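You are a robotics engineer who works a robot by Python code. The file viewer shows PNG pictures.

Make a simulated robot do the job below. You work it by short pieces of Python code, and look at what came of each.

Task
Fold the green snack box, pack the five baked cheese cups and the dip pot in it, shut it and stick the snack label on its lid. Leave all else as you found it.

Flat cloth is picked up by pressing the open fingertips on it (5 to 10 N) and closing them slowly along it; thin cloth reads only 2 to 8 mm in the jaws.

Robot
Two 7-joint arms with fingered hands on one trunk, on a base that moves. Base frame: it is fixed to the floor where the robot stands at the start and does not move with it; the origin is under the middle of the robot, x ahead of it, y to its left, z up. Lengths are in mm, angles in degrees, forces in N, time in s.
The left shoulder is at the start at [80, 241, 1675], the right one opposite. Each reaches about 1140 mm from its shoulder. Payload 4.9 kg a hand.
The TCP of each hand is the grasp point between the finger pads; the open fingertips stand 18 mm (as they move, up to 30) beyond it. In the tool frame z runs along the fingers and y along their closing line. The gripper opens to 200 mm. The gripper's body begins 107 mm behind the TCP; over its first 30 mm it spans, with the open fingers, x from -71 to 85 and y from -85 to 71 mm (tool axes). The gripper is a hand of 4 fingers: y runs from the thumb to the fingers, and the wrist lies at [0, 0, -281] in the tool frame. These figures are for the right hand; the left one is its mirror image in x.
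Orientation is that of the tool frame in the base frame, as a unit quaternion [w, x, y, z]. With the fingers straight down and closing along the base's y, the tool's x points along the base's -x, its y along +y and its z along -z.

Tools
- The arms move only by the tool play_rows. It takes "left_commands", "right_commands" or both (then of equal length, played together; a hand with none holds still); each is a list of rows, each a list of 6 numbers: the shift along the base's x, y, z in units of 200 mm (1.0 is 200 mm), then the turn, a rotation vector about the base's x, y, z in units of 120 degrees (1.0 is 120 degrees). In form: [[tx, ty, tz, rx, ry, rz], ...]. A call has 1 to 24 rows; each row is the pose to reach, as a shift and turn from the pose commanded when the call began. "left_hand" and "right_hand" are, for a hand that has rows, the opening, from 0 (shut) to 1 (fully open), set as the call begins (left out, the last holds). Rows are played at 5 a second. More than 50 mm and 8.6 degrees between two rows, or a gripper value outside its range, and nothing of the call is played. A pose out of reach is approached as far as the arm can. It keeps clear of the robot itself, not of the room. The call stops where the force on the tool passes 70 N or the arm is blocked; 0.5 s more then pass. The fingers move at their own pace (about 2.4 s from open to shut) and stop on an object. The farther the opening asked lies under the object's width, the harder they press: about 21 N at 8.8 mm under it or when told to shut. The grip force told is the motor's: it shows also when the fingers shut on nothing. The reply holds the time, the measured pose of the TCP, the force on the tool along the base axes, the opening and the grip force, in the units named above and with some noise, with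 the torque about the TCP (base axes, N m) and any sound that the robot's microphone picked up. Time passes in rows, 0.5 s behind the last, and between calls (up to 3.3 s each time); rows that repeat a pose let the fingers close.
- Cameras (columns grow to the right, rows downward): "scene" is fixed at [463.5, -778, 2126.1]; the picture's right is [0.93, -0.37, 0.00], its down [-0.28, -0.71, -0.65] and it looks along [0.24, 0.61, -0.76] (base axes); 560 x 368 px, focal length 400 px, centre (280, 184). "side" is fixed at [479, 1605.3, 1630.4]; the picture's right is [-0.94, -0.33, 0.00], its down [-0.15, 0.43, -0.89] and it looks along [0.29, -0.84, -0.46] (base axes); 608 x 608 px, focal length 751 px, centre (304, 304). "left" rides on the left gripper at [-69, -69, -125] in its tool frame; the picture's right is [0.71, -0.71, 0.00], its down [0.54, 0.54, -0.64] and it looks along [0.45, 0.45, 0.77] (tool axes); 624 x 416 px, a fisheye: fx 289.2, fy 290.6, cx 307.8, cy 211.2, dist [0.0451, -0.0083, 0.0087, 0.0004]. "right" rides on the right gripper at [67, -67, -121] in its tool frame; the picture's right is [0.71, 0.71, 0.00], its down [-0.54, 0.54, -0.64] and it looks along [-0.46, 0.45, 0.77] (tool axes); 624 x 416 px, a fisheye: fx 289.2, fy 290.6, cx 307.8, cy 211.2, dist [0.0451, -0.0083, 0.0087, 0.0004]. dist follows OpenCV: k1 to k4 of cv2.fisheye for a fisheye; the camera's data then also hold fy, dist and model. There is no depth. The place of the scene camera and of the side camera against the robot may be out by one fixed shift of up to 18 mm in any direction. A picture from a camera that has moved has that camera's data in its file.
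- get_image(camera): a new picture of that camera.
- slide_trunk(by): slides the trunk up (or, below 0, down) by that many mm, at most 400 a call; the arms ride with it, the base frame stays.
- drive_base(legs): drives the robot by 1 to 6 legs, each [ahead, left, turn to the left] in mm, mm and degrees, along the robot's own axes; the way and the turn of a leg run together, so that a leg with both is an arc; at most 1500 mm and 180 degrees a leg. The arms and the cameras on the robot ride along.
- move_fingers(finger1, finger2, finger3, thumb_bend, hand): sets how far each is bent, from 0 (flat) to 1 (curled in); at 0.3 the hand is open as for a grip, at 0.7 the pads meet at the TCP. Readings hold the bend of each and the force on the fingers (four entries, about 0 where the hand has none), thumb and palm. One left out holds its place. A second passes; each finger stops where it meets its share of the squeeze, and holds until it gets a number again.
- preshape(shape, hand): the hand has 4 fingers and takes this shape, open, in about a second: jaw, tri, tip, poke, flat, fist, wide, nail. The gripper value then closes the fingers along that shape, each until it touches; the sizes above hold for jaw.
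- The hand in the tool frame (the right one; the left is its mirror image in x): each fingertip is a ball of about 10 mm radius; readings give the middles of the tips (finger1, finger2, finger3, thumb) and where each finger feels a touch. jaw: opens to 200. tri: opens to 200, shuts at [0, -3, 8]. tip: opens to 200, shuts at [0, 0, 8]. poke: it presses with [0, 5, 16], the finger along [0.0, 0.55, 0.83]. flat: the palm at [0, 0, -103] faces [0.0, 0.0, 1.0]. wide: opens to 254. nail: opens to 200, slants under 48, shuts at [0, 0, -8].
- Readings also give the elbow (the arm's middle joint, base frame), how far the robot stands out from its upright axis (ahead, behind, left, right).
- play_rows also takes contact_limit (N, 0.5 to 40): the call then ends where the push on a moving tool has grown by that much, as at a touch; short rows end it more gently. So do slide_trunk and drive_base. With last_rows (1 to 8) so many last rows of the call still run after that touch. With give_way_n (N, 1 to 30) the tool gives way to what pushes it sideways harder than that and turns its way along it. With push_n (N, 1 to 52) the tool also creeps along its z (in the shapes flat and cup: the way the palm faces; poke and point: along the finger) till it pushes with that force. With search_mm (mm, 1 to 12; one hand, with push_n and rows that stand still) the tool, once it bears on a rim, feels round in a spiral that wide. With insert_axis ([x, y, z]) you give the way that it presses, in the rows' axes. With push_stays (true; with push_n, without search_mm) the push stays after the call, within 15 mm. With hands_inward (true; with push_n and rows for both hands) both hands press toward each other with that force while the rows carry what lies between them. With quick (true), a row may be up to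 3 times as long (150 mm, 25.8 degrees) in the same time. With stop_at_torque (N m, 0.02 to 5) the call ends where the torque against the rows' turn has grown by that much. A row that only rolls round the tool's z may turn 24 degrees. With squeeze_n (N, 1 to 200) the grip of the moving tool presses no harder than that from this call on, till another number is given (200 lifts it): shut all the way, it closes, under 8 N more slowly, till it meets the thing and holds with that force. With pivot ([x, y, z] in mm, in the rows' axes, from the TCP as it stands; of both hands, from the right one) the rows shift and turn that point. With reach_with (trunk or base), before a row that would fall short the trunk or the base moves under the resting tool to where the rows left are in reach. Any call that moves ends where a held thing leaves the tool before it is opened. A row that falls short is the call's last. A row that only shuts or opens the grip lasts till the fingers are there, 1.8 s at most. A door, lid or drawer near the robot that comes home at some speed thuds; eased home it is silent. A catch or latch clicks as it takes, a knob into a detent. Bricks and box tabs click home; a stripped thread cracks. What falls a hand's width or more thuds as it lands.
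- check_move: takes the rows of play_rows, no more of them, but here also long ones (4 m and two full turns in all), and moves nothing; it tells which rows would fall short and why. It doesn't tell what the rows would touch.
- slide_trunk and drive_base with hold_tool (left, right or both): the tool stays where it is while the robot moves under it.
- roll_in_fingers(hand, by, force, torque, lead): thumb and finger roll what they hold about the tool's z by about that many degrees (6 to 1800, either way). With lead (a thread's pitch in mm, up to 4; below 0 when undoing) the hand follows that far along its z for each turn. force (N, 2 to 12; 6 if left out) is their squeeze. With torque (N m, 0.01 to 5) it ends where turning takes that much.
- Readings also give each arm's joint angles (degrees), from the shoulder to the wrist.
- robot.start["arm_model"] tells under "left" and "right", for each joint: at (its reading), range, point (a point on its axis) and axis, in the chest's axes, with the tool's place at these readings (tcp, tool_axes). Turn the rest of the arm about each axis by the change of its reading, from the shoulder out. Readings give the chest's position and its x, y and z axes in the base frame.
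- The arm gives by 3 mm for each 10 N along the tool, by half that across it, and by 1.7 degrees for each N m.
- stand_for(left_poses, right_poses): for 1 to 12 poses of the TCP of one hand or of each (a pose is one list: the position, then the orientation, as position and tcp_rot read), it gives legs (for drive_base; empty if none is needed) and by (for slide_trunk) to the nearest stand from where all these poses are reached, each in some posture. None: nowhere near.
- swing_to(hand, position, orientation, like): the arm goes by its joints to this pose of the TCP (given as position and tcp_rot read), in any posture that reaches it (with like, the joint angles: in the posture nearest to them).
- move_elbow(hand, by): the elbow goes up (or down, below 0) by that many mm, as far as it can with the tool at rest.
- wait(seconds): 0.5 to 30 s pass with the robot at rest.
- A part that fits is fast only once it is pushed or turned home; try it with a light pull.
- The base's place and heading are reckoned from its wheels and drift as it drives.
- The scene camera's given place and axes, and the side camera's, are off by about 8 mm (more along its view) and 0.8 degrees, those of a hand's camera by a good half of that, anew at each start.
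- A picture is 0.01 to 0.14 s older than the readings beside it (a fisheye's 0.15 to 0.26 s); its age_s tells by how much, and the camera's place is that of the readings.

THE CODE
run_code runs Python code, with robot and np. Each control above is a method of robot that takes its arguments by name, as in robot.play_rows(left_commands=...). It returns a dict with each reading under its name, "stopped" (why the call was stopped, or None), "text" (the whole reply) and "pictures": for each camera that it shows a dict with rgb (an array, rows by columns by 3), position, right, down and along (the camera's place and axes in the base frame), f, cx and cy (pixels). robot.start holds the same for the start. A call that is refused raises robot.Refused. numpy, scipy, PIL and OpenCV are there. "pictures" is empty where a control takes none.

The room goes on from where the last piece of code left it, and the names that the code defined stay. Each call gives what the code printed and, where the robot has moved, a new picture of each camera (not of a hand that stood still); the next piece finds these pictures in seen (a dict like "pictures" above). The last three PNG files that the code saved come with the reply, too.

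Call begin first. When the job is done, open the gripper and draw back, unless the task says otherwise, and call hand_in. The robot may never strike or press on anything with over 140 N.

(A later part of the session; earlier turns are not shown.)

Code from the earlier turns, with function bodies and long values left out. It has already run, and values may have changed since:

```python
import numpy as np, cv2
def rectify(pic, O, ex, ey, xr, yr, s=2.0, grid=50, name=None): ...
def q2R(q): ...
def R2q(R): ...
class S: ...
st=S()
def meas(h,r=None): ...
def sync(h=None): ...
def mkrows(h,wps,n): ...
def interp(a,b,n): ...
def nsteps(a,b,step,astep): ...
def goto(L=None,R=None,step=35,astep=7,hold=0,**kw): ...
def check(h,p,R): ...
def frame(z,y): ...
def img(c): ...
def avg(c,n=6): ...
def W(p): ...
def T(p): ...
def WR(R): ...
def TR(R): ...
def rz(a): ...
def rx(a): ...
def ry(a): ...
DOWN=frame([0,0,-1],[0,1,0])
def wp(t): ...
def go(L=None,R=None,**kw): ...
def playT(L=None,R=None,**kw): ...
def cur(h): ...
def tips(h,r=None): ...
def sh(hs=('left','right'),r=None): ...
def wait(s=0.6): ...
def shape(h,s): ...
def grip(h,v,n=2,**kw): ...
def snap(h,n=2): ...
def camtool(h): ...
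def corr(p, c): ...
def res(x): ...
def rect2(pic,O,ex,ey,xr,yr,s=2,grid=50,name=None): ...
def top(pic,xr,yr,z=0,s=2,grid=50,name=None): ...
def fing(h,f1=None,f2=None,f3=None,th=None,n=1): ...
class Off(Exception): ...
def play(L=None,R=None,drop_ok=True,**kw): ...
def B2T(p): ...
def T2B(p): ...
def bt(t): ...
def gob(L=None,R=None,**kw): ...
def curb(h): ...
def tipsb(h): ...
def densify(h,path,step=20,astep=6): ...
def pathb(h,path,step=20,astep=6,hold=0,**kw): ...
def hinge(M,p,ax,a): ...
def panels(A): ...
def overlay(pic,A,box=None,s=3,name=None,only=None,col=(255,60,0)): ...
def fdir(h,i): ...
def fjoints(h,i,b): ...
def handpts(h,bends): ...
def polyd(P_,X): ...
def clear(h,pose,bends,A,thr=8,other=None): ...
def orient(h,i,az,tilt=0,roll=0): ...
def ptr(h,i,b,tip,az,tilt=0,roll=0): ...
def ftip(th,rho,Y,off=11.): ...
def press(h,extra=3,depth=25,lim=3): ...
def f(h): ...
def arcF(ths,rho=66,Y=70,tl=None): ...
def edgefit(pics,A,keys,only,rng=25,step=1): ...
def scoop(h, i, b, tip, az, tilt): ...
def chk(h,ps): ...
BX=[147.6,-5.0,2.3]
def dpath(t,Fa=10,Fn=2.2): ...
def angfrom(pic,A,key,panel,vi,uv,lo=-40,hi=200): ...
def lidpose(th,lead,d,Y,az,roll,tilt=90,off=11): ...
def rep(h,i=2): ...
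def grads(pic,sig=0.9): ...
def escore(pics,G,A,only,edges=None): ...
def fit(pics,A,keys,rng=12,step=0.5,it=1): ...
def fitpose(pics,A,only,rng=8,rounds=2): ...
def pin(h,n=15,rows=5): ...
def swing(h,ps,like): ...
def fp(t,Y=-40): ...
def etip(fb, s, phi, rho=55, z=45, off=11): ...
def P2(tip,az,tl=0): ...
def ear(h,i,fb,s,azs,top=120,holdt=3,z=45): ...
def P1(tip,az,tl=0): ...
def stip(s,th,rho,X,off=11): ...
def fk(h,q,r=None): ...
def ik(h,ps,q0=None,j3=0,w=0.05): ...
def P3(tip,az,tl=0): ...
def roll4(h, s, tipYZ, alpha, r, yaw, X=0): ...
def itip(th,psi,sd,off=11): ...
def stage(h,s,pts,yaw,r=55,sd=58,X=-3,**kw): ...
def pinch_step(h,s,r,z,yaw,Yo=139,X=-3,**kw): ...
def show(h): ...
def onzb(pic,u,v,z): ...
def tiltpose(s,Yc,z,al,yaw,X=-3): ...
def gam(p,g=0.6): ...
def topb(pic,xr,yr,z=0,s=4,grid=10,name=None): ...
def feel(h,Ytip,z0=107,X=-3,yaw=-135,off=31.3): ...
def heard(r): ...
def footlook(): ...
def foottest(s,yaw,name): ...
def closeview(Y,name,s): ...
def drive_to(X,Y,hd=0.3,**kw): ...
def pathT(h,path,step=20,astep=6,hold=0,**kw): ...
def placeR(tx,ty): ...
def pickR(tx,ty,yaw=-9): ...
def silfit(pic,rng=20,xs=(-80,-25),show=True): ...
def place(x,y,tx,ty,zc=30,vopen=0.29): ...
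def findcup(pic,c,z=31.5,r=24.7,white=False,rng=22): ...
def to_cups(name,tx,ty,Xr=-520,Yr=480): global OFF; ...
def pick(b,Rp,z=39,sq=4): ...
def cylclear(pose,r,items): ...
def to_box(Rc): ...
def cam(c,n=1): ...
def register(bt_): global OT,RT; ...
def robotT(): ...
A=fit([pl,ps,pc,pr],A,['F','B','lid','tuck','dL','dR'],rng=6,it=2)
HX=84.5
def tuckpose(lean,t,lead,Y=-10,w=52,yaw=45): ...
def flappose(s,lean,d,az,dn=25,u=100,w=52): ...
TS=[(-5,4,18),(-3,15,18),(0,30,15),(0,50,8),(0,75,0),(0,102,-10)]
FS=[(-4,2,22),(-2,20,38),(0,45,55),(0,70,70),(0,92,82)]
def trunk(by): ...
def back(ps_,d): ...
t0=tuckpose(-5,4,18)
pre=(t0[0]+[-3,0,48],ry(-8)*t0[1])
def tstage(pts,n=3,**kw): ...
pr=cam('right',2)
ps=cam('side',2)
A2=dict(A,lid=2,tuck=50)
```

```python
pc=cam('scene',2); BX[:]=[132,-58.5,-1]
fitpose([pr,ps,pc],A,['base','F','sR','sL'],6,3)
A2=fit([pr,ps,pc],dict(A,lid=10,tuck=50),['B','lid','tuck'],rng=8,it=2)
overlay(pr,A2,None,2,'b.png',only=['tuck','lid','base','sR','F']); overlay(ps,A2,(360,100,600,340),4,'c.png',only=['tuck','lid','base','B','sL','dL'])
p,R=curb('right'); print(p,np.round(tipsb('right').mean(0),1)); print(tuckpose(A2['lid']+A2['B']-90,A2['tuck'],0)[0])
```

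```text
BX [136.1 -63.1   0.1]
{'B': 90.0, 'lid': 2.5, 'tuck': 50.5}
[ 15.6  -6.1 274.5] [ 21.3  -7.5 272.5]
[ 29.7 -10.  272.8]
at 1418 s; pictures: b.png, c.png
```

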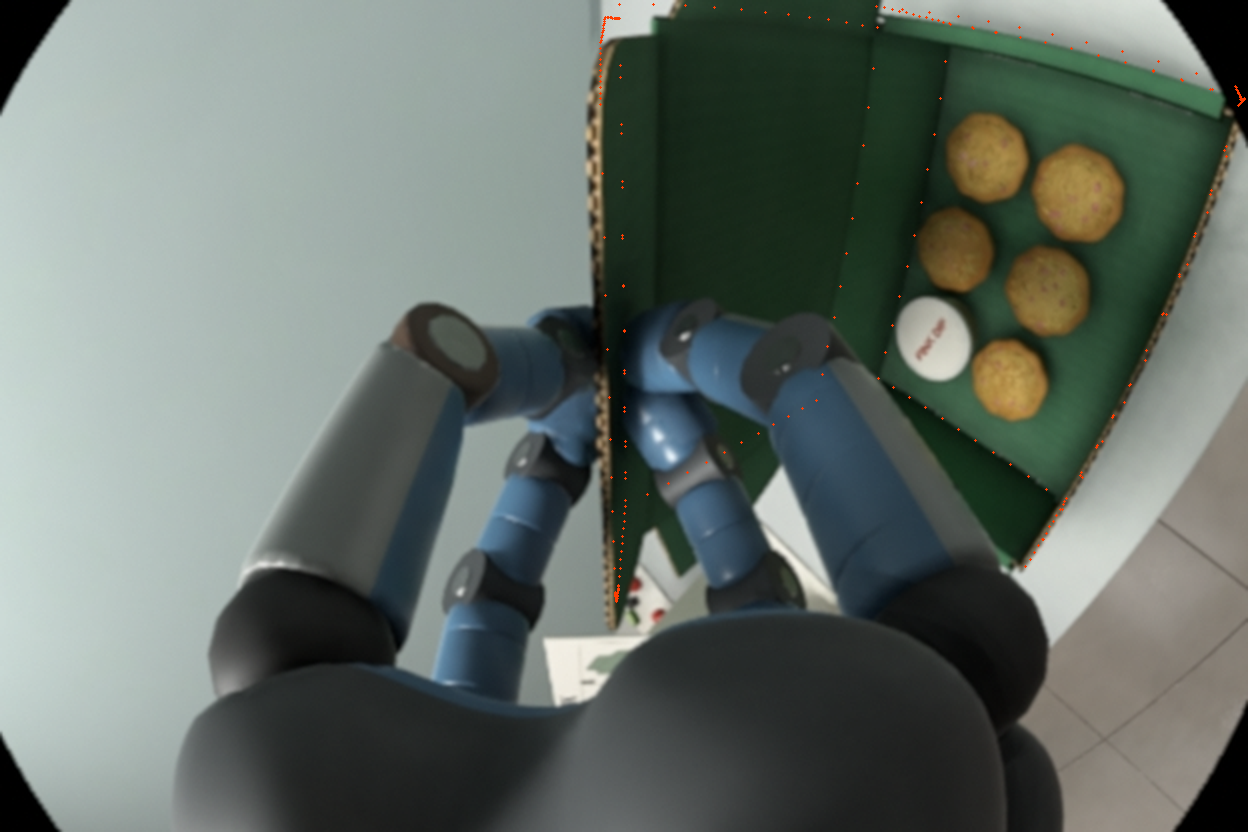

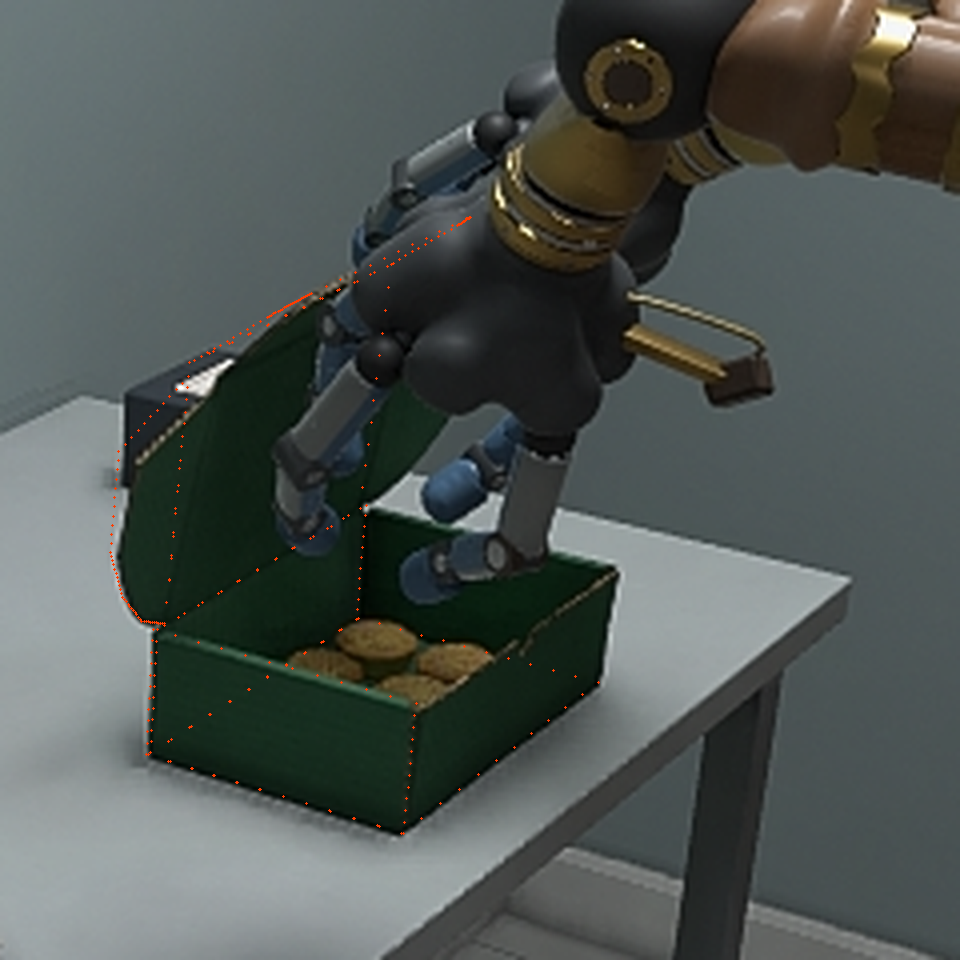

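```python
BX[1]=-60
def twolink(w=54,hx=83):
    m=tipsb('right').mean(0); dx,dz=hx-m[0],m[2]-78.8; r=np.hypot(dx,dz); t=np.arccos((r*r-158**2-w*w)/(2*158*w))
    return round(float(np.degrees(np.arctan2(dx,dz)-np.arcsin(w*np.sin(t)/r))),1),round(float(np.degrees(t)),1)
print(twolink())
st.r=robot.slide_trunk(by=-150,hold_tool='both'); print(st.r['stopped']); wait(0.5); sync(); show('right'); print(twolink())
HX=83
def tstage(pts,n=3,**kw):
    path=[]; Y=curb('right')[0][1]
    for a,b in zip(pts[:-1],pts[1:]):
        for t in np.linspace(0,1,n+1)[1:]: path.append(tuckpose(*(np.array(a)*(1-t)+np.array(b)*t),Y=Y,w=54))
    pathb('right',path,step=8,astep=4,hold=2,drop_ok=False,**kw); print(pts[-1],twolink(),end=' '); show('right')
tstage([(8.3,38,12),(9,60,7),(9,80,3)])
pr=cam('right',2); ps=cam('side',2); pc=cam('scene',2)
A2=dict(A,B=89,lid=10,tuck=80); overlay(pr,A2,None,2,'b.png',only=['tuck','lid','base','sR','F']); overlay(ps,A2,(360,100,600,340),4,'c.png',only=['tuck','lid','base','B','sL','dL'])
```

```text
(8.2, 38.1)
None
[0.7, 0.69, 0.7, 0.68] [[17.0, -20.0, 265.0], [17.0, -4.0, 264.0], [27.0, -5.0, 278.0], [25.0, -20.0, 279.0]] F [ 0.3 -0.5 -0.1] ff [18.6, 15.9, 18.3, 0.0, 14.5, 0.0] oth [-0.5 -0.4  0.2] []
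(7.9, 39.8)
(9, 80, 3) (9.1, 78.9) [0.7, 0.7, 0.7, 0.68] [[4.0, -18.0, 228.0], [5.0, -2.0, 228.0], [4.0, -3.0, 245.0], [3.0, -18.0, 246.0]] F [-1.1 -0.1  4.8] ff [16.2, 12.2, 21.6, 0.0, 14.7, 0.1] oth [-0.2  0.1  0.3] []
at 1424 s; pictures: scene, right, side, b.png, c.png
```

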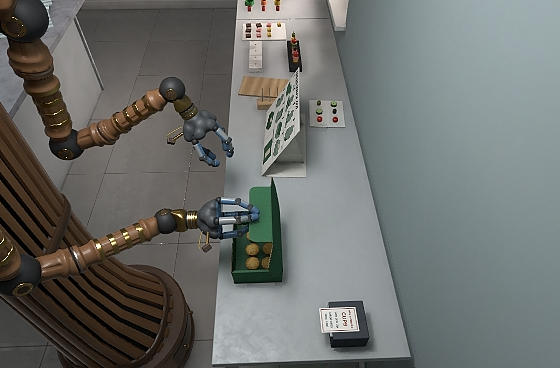

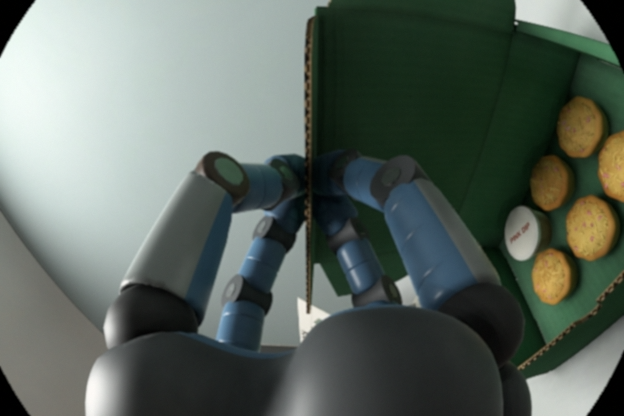

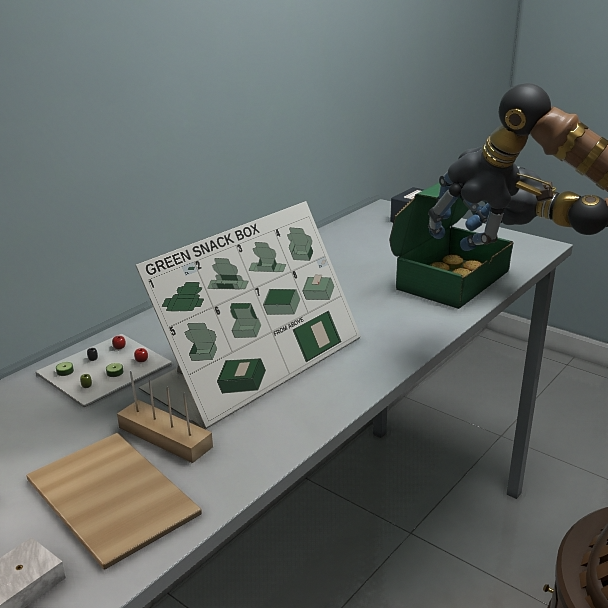

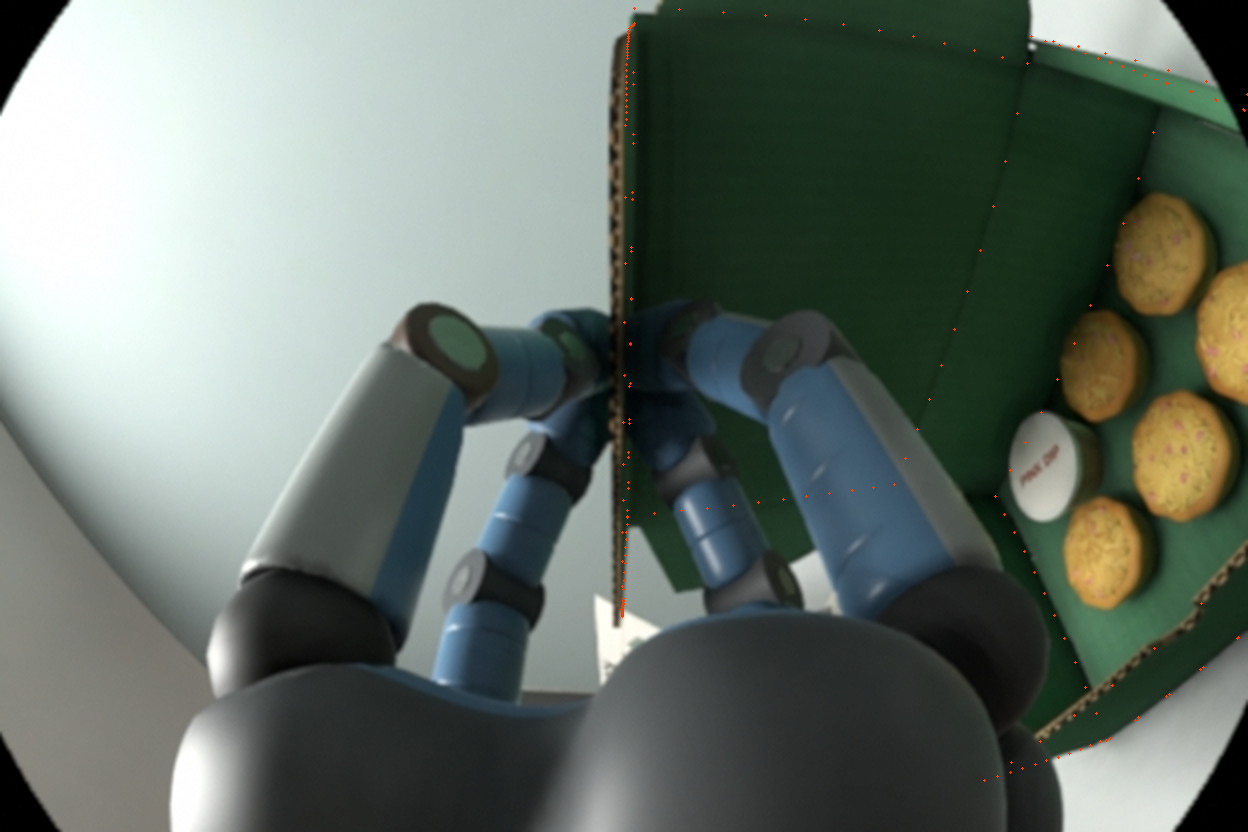

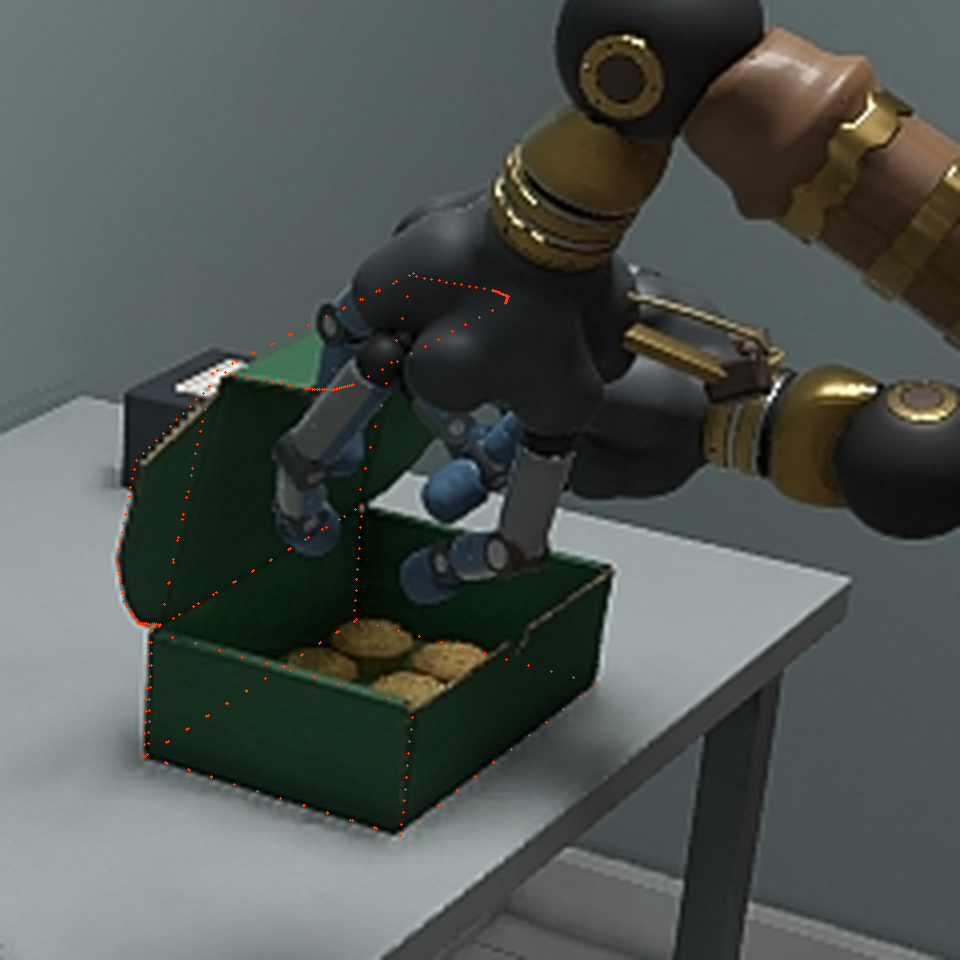

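```python
BX[:]=[138,-57.5,0]
tstage([(9.5,79,3),(9,101,3)])
wait(1)
tstage([(9,101,3),(3,85,2),(-1,72,0)])
grip('right',0.28,5,squeeze_n=200); show('right')
pathb('right',[back(curb('right'),70)],step=15,hold=2); wait(1)
pr=cam('right',3); ps=cam('side',3); pc=cam('scene',3); pl=cam('left',3)
fitpose([pr,ps,pc,pl],A,['base','F','sR','sL'],4,2)
A=fit([pr,ps,pc,pl],dict(A,lid=0,tuck=70),['lid','B','tuck','dL','dR'],rng=9,it=2)
overlay(pr,A,None,2,'b.png',only=['tuck','lid','base','sR','F','dR']); overlay(pl,A,None,2,'a.png',only=['tuck','lid','base','sL','F','dL']); overlay(ps,A,(360,100,600,340),4,'c.png',only=['tuck','lid','base','B','sL','dL'])
```

```text
(9, 101, 3) (9.4, 99.6) [0.7, 0.69, 0.7, 0.68] [[10.0, -22.0, 210.0], [10.0, -4.0, 209.0], [3.0, -6.0, 225.0], [1.0, -21.0, 225.0]] F [-0.9 -0.6  3.8] ff [16.5, 12.1, 21.6, 0.0, 13.9, 0.0] oth [-0.1 -0.3 -0.1] []
(-1, 72, 0) (-0.9, 73.6) [0.7, 0.69, 0.7, 0.68] [[32.0, -21.0, 245.0], [32.0, -7.0, 245.0], [36.0, -6.0, 260.0], [35.0, -22.0, 262.0]] F [ 0.1 -0.8  0.2] ff [17.3, 12.0, 21.4, 0.1, 13.1, 0.0] oth [-0.1 -0.   0. ] []
[0.59, 0.59, 0.59, 0.59] [[27.0, -39.0, 228.0], [27.0, 15.0, 227.0], [44.0, 14.0, 278.0], [44.0, -39.0, 278.0]] F [-0.1 -0.3  0.3] ff [0.1, 0.0, 0.0, 0.0, 0.1, 0.0] oth [-0.1  0.1 -0. ] []
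BX [137.2 -59.5  -0.1]
{'lid': 1.5, 'B': 88.0, 'tuck': 70.5, 'dL': -1.0, 'dR': 18.5}
at 1435 s; pictures: scene, right, side, b.png, a.png, c.png
```

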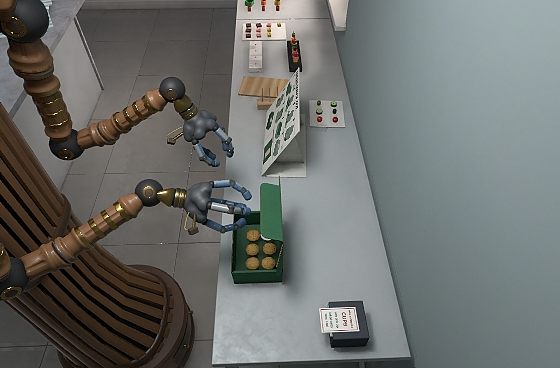

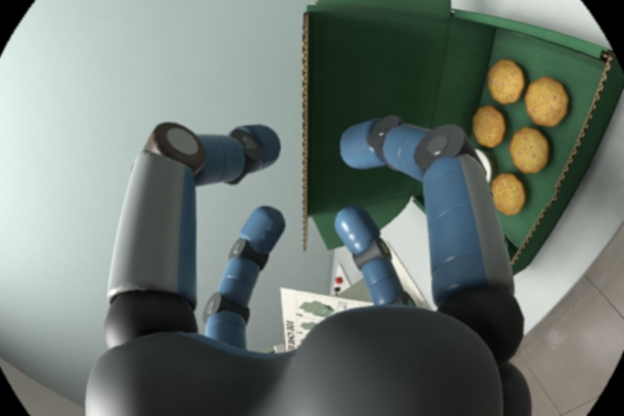

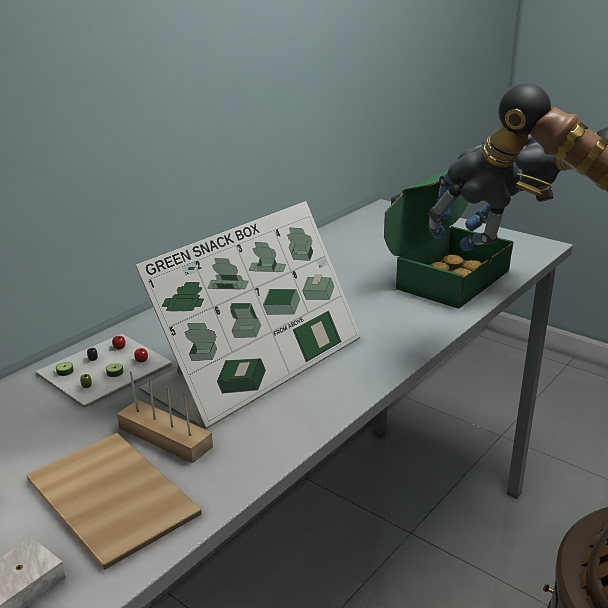

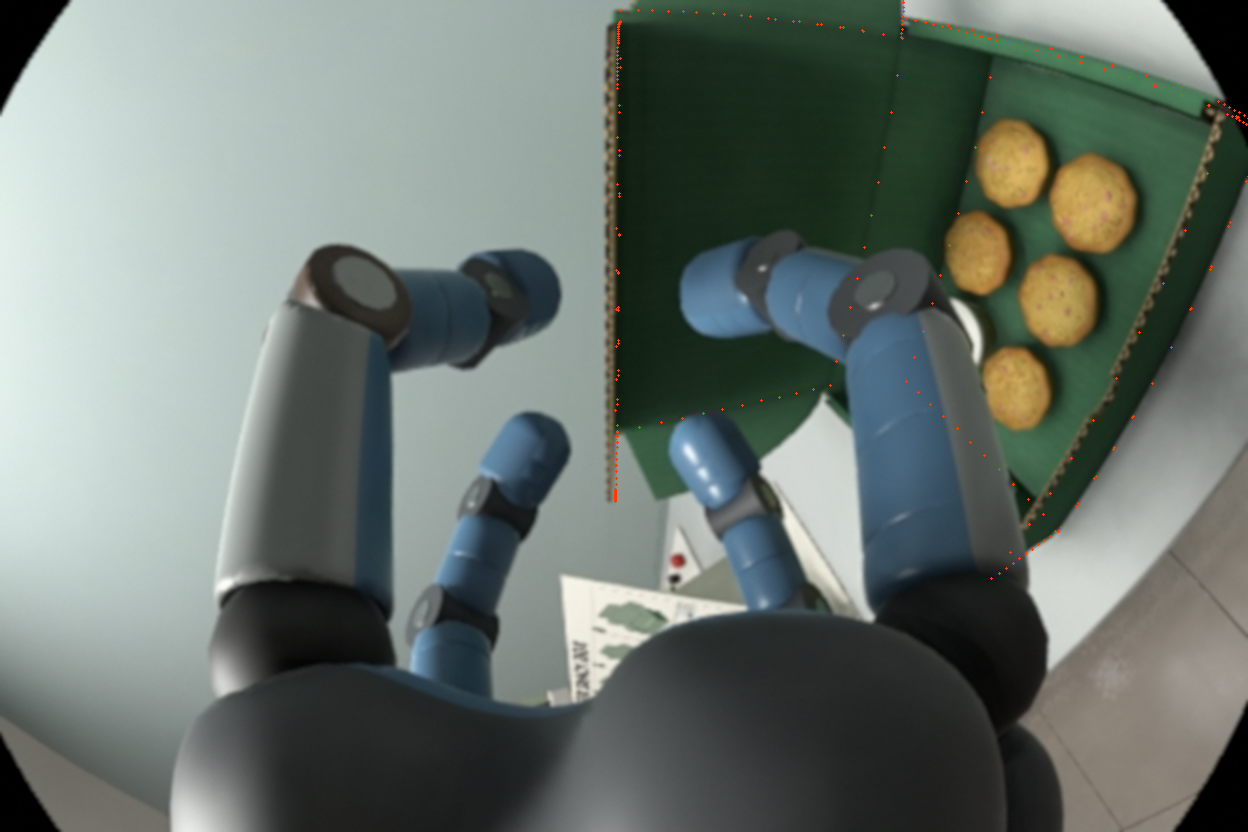

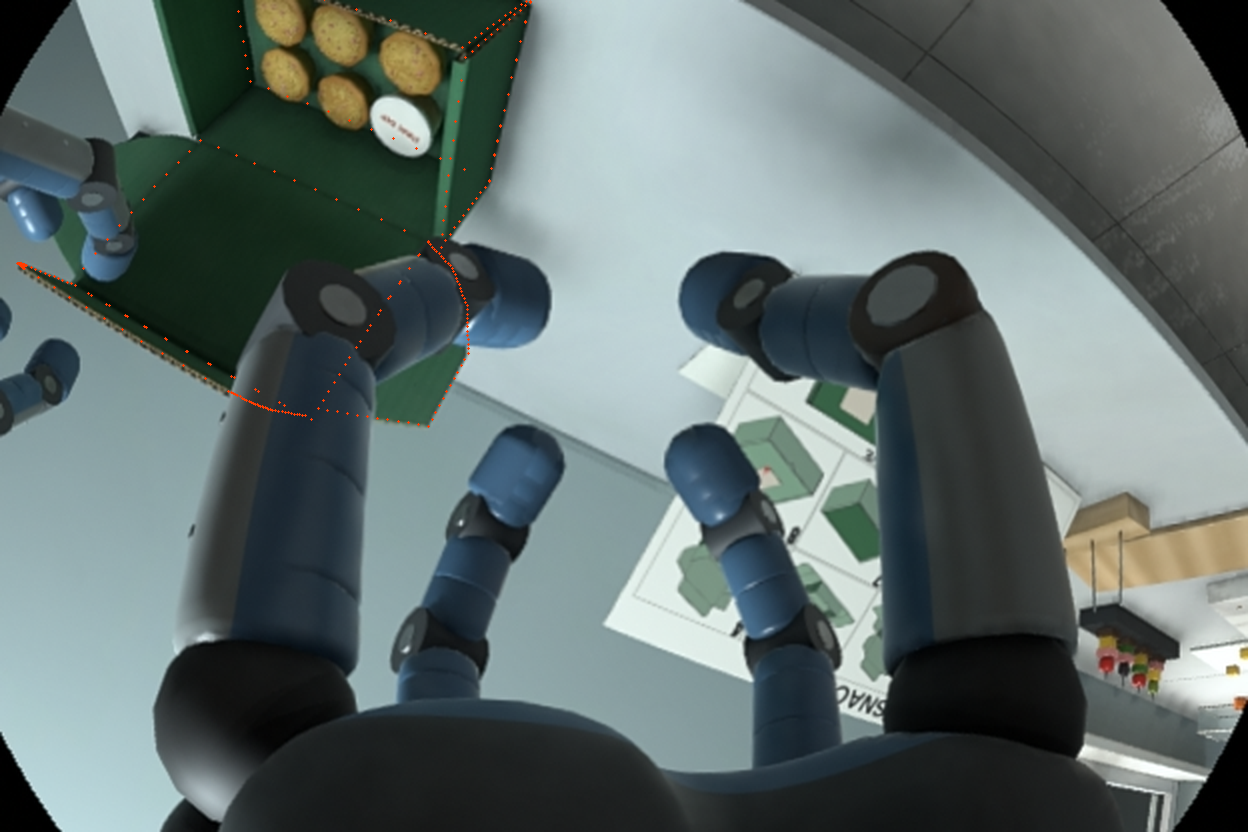

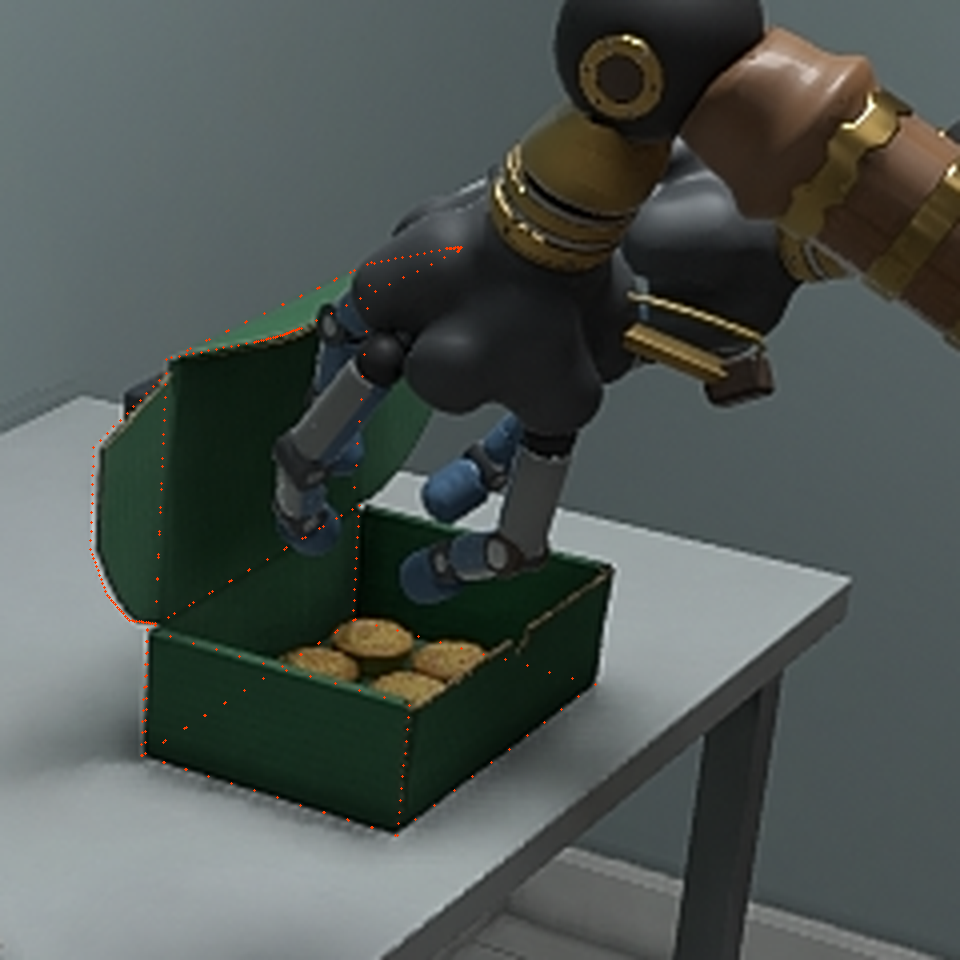

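```python
BX[1]=-58.5; HX=84.5; A.update(lid=1.5,B=88,tuck=70,dL=0,dR=19)
def checkpath(h,path,bends,thr=12,A_=None):
    for i,ps_ in enumerate(densify(h,path,25,10)):
        c=clear(h,ps_,bends,A_ or A,thr)
        if c: print(h,i,np.round(ps_[0]),c)
fl=flappose(1,-0.5,0,12); fr=flappose(-1,-0.5,19,27)
pL=[(np.array([-40,250,230.]),flappose(1,0,0,45,50)[1]),back(flappose(1,-0.5,0,20),55)]
pR=[(np.array([-70,-90,270.]),ry(-60)*rz(-10)*DOWN),(np.array([-50,-210,250.]),flappose(-1,0,0,60,40)[1]),back(flappose(-1,-0.5,19,30),55)]
checkpath('left',pL+[fl],[.59]*4); checkpath('right',pR+[fr],[.59]*4)
print(st.r['left_joint angles'],st.r['right_joint angles'])
print(ik('left',fl,q0=[14,19,4,62,62,-84,42]),ik('right',fr,q0=[14,19,4,62,62,-84,42]))
```

```text
left 18 [ 78. 190. 190.] f1.2-dL:11
[7.1, -12.3, 4.9, 131.2, 15.9, -93.1, -28.3] [-27.3, -12.3, -10.5, 112.7, -53.4, -45.9, -81.6]
(array([ 14.6,  26. ,   4.8,  56.7,  62.1, -92.2,  36.5]), 0.0029637365507701164, array([-215.6,  243.8,  394.5])) (array([ 12.6,  14.2,   3.8,  74. ,  63.9, -80.6,  48.1]), 0.003521773522945115, array([-306.1, -334.1,  355.7]))
at 1435 s; pictures: none, as the robot has not moved
```

```python
pathb('left',pL,step=22,astep=7,hold=1)
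pathb('right',pR,step=22,astep=7,hold=2); wait(0.5)
print(st.r['left_joint angles'],st.r['right_joint angles'])
pr=cam('right',3); pl=cam('left',3)
A=fit([pr,pl],A,['lid','dL','dR','tuck'],rng=5,it=2)
overlay(pr,A,None,2,'b.png',only=['tuck','lid','base','sR','F','dR']); overlay(pl,A,None,2,'a.png',only=['tuck','lid','base','sL','F','dL'])
```

```text
>> right hand out of reach, approached as far as the arm can: row 10 (row 10: joint 2, 7 at its end (1 is at the shoulder); short by 17.0 mm and 6.0 degrees)
OFF right [-83.   29.7  41.5]
Traceback (most recent call last):
  File "code21", line 30, in pathb
    return playT(**{h[0].upper():[bt(t) for t in P_]},**kw)
  File "code8", line 15, in playT
    def playT(L=None,R=None,**kw): return play([wp(t) for t in L] if L else None,[wp(t) for t in R] if R else None,**kw)
                                          ~~~~^^^^^^^^^^^^^^^^^^^^^^^^^^^^^^^^^^^^^^^^^^^^^^^^^^^^^^^^^^^^^^^^^^^^^^^^^^
  File "code21", line 5, in play
    try: return _play0(L,R,**kw)
                ~~~~~~^^^^^^^^^^
  File "code18", line 20, in play
    if off: raise Off(r['text'][:300])
            ^^^^^^^^^^^^^^^^^^^^^^^^^^
Off: time: 1448.5
left_position: [825.1, 177.5, 1065.5]
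left_tcp_rot: [0.217, 0.295, 0.792, -0.488]
left_wrist_force: [-0.2, 0.1, -0.3]
left_moment: [0.01, 0.02, -0.01]
left_grip_width: 56.0
left_gripper_force: 0.1
left_shape: jaw
left_bend: [0.59, 0.59, 0.59, 0.59]
left_finger forces: [0.1, 0.0, 0.1, 0.
at 1449 s; pictures: scene, right, left, side
```

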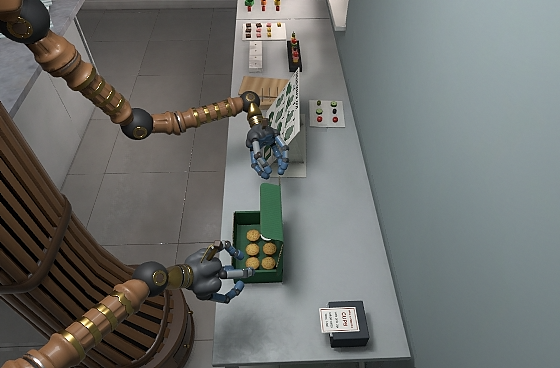

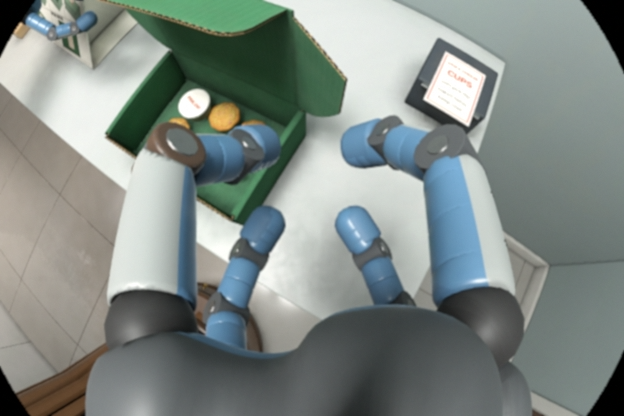

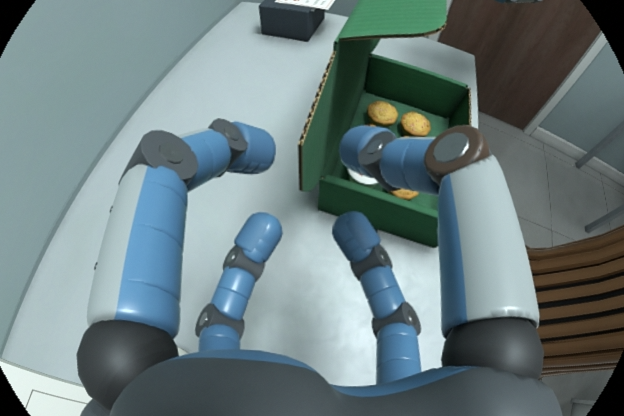

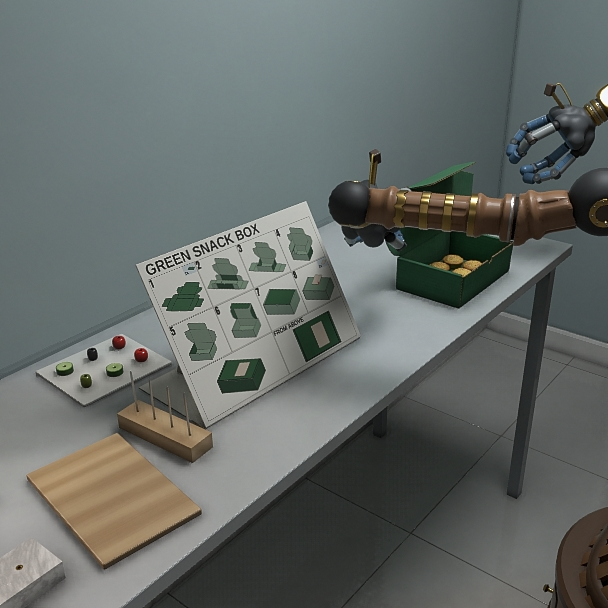

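```python
print(st.r['right_joint angles'],curb('right')[0])
p,R=curb('right')
tgt=(np.array([-130,-330,290.]),flappose(-1,0,0,50,35)[1])
q1,e,el=ik('right',tgt,q0=[14,0,4,90,62,-60,55]); print(q1,e,el)
print(chk('right',(p+[-70,-90,50],R)))
def swingcheck(h,q0,q1):
    for t in np.linspace(0,1,9):
        P_,Rq=fk(h,np.array(q0)*(1-t)+np.array(q1)*t); print(np.round(T2B(T(P_[7]))),np.round(T2B(T(P_[3]))),end='; ')
swingcheck('right',st.r['right_joint angles'],q1)
```

```text
[-102.4, -66.6, 51.1, 120.6, 8.1, -31.7, -171.9] [ -47.9 -208.4  247.3]
[ 30.3  -9.1   8.1 121.8  55.1 -94.3  70. ] 0.00559602636462245 [-478.3 -286.1  328.9]
right hand would fall short: row 1 (row 1: joint 2, 7 at its end (1 is at the shoulder); short by 114.0 mm and 2.0 degrees; another posture of the arm reaches the last pose; with reach_with the robot looks for a place from which the rows are in reach
[ -52. -207.  250.] [-475. -625.  576.]; [-123. -287.  177.] [-590. -611.  525.]; [-199. -312.  123.] [-685. -560.  478.]; [-251. -294.   95.] [-749. -484.  437.]; [-266. -259.   94.] [-776. -398.  402.]; [-245. -231.  119.] [-766. -318.  373.]; [-201. -231.  164.] [-728. -258.  351.]; [-157. -265.  224.] [-673. -227.  336.]; [-130. -330.  290.] [-615. -229.  329.];
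at 1449 s; pictures: scene, side
```

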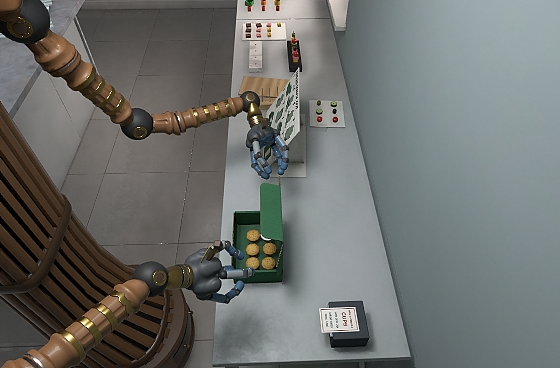

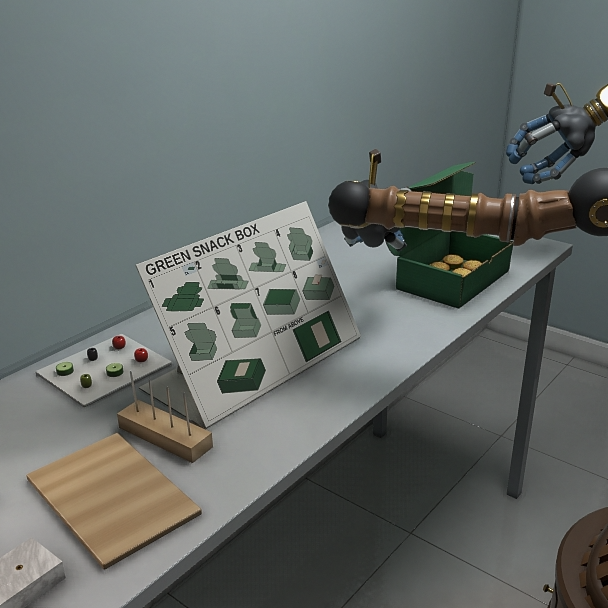

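```python
tgt=(np.array([-110,-330,250.]),flappose(-1,0,0,50,30)[1])
q1,e,el=ik('right',tgt,q0=[14,0,4,90,62,-60,55]); print(q1)
swing('right',tgt,[float(v) for v in q1])
pathb('right',[back(flappose(-1,-0.5,19,30),55)],step=22,astep=7,hold=2); wait(0.5)
print(st.r['left_joint angles'],st.r['right_joint angles'])
pr=cam('right',3); pl=cam('left',3)
A=fit([pr,pl],A,['lid','dL','dR','tuck'],rng=5,it=2)
overlay(pr,A,None,2,'b.png',only=['tuck','lid','base','sR','F','dR']); overlay(pl,A,None,2,'a.png',only=['tuck','lid','base','sL','F','dL'])
```

```text
[ 30.1  -9.2   8.1 113.3  59.6 -87.6  62.9]
swing None [29.0, -10.0, 9.0, 114.0, 60.0, -87.0, 63.0] elbow [-484.1 -285.8  328. ]
[18.0, 18.6, 6.3, 71.9, 62.7, -92.8, 44.5] [19.8, 10.0, 0.9, 83.5, 64.3, -84.5, 51.9]
{'lid': 2.5, 'dL': 0.0, 'dR': 20.0, 'tuck': 69.0}
at 1461 s; pictures: scene, right, side, b.png, a.png
```

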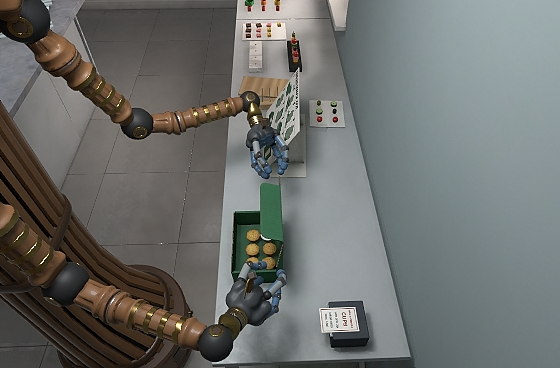

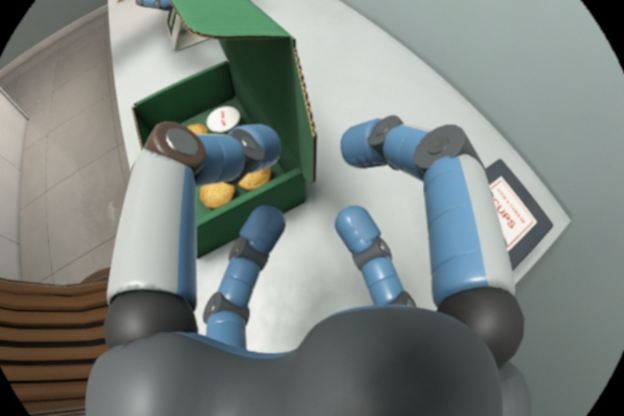

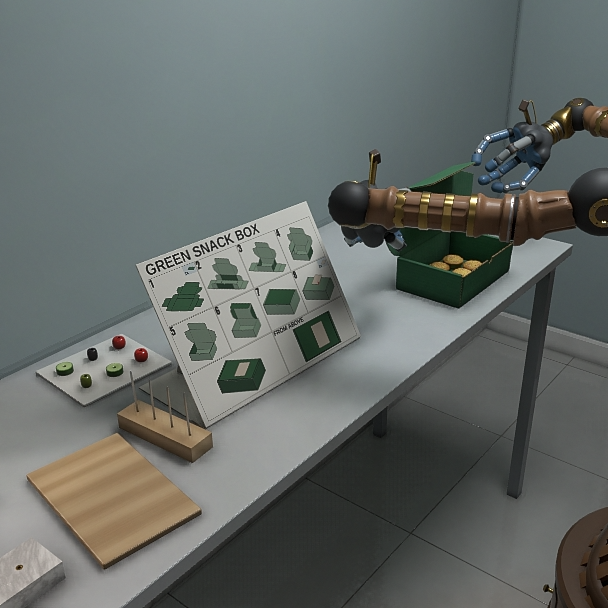

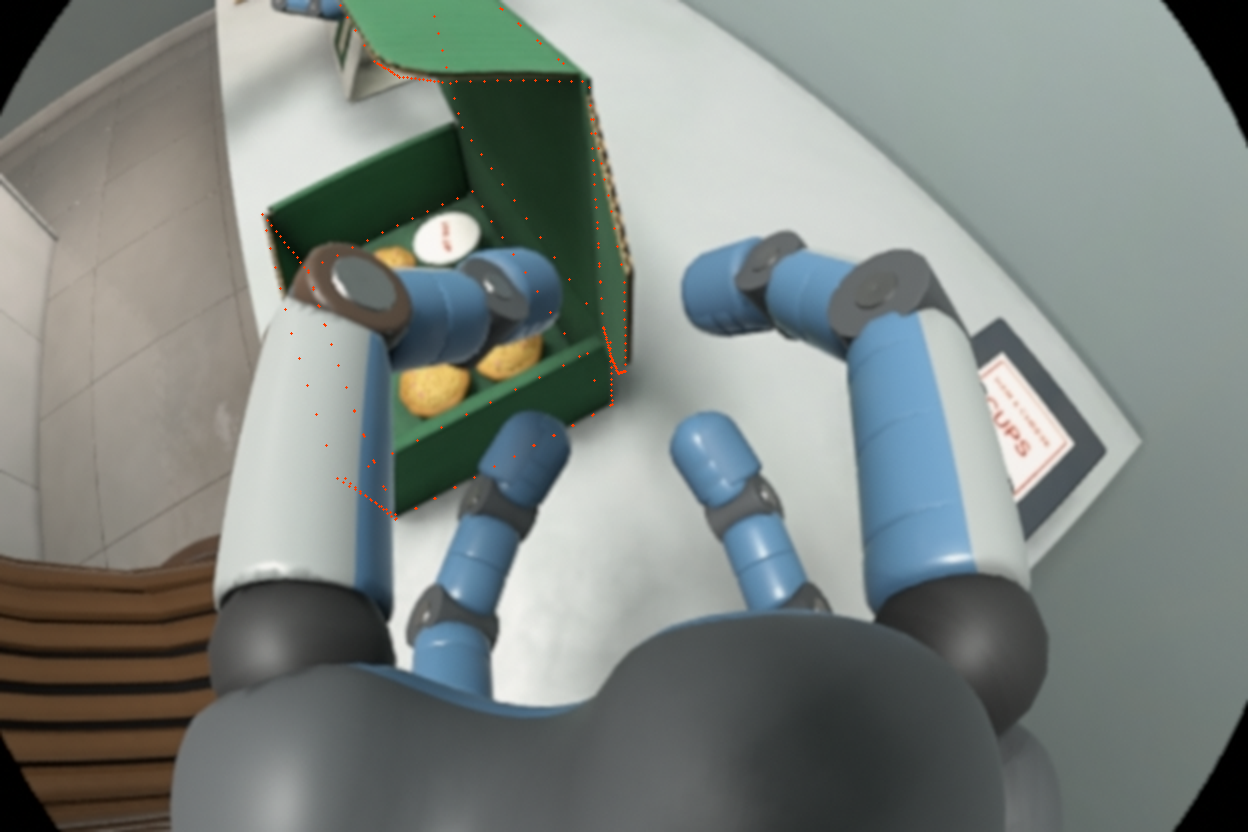

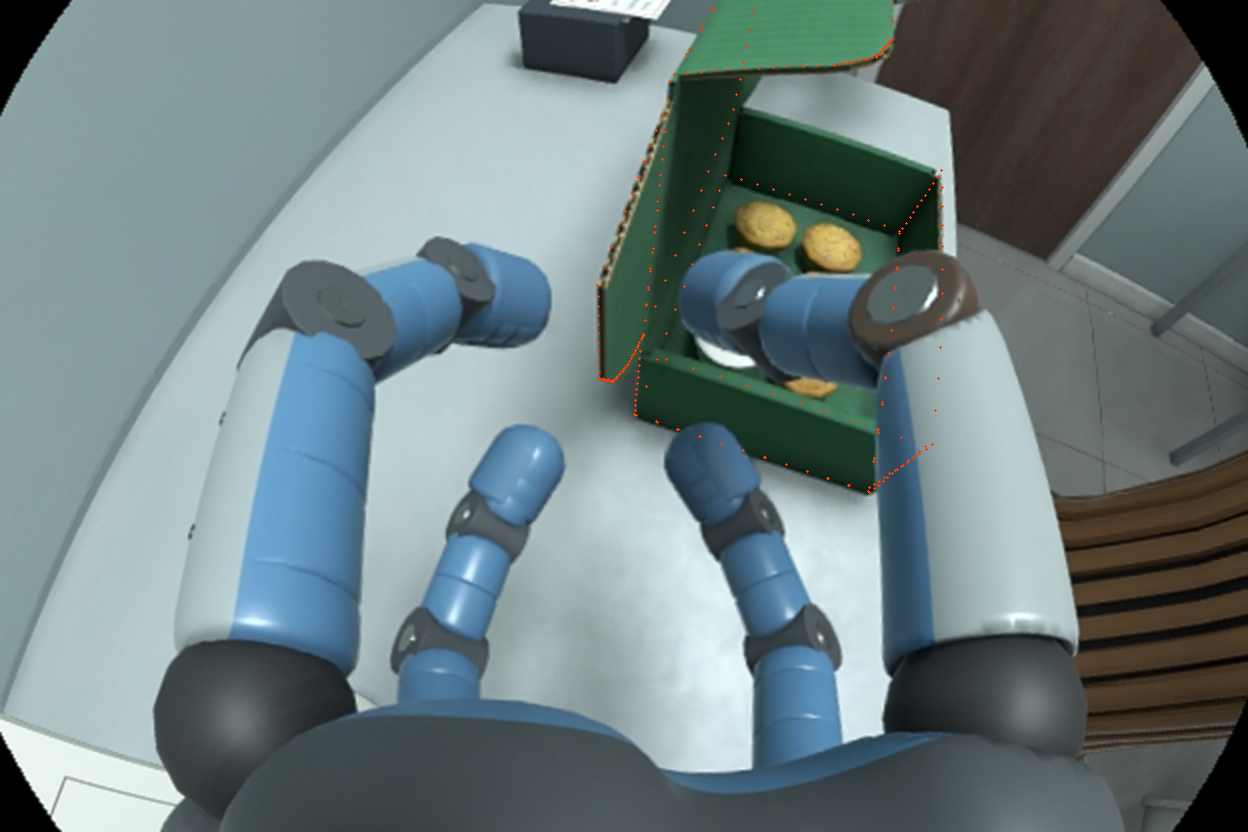

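```python
def both(pL,pR,step=8,astep=4,hold=2,**kw):
    L=[];R_=[]; a,b=curb('left'),curb('right')
    for l,r in zip(pL,pR):
        n=max(nsteps(a,l,step,astep),nsteps(b,r,step,astep)); L+=interp(a,l,n); R_+=interp(b,r,n); a,b=l,r
    L+=[L[-1]]*hold; R_+=[R_[-1]]*hold
    return playT(L=[bt(t) for t in L],R=[bt(t) for t in R_],**kw)
def gripboth(v,n=5,**kw): return play(L=[st.cmd['left']]*n,R=[st.cmd['right']]*n,left_hand=v,right_hand=v,**kw)
def show2():
    for h in('left','right'): print(' ',h,np.round(tipsb(h).mean(0),1),'F',f(h),'ff',st.r[h+'_finger forces'])
both([flappose(1,0,0,7)],[flappose(-1,0,19,24)]); show2()
gripboth(0,9,squeeze_n=8); show2()
def fstage(pts,n=3):
    L=[];R_=[]
    for a,b in zip(pts[:-1],pts[1:]):
        for t in np.linspace(0,1,n+1)[1:]:
            dl,al,dr,ar=np.array(a)*(1-t)+np.array(b)*t; L.append(flappose(1,0,dl,al,w=53.5)); R_.append(flappose(-1,0,dr,ar,w=53.5))
    both(L,R_,drop_ok=False); print(pts[-1]); show2()
fstage([(0,7,19,24),(25,36,44,55)])
fstage([(25,36,44,55),(55,63,62,70)])
```

```text
left [ 84.2 167.2 178.8] F [-0.2 -0.3 -0.3] ff [0.0, 0.0, 0.0, 0.0, 0.0, 0.0]
  right [  66.1 -166.4  178.4] F [ 0.1  0.  -0.6] ff [0.1, 0.0, 0.1, 0.0, 0.1, 0.0]
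  left [ 86.5 167.3 178.6] F [-0.2 -0.9  0.7] ff [8.4, 6.2, 6.7, 0.0, 10.9, 0.1]
  right [  66.5 -165.1  178.6] F [0.2 0.6 0. ] ff [7.3, 7.1, 9.0, 0.0, 6.7, 0.2]
(25, 36, 44, 55)
  left [ 62.7 165.1 179.7] F [0.8 0.5 2.5] ff [9.3, 8.7, 6.7, 0.0, 14.5, 0.1]
  right [  46.6 -156.3  178.4] F [ 0.3  0.1 -0.1] ff [8.5, 10.2, 8.7, 0.0, 11.2, 0.0]
(55, 63, 62, 70)
  left [ 40.  147.4 179.3] F [-0.   1.9  3. ] ff [10.6, 9.1, 7.5, 0.1, 14.8, 0.0]
  right [  35.4 -142.   178.6] F [-0.3 -1.8 -0.1] ff [8.5, 10.9, 9.4, 0.1, 10.5, 0.0]
at 1473 s; pictures: scene, right, left, side
```

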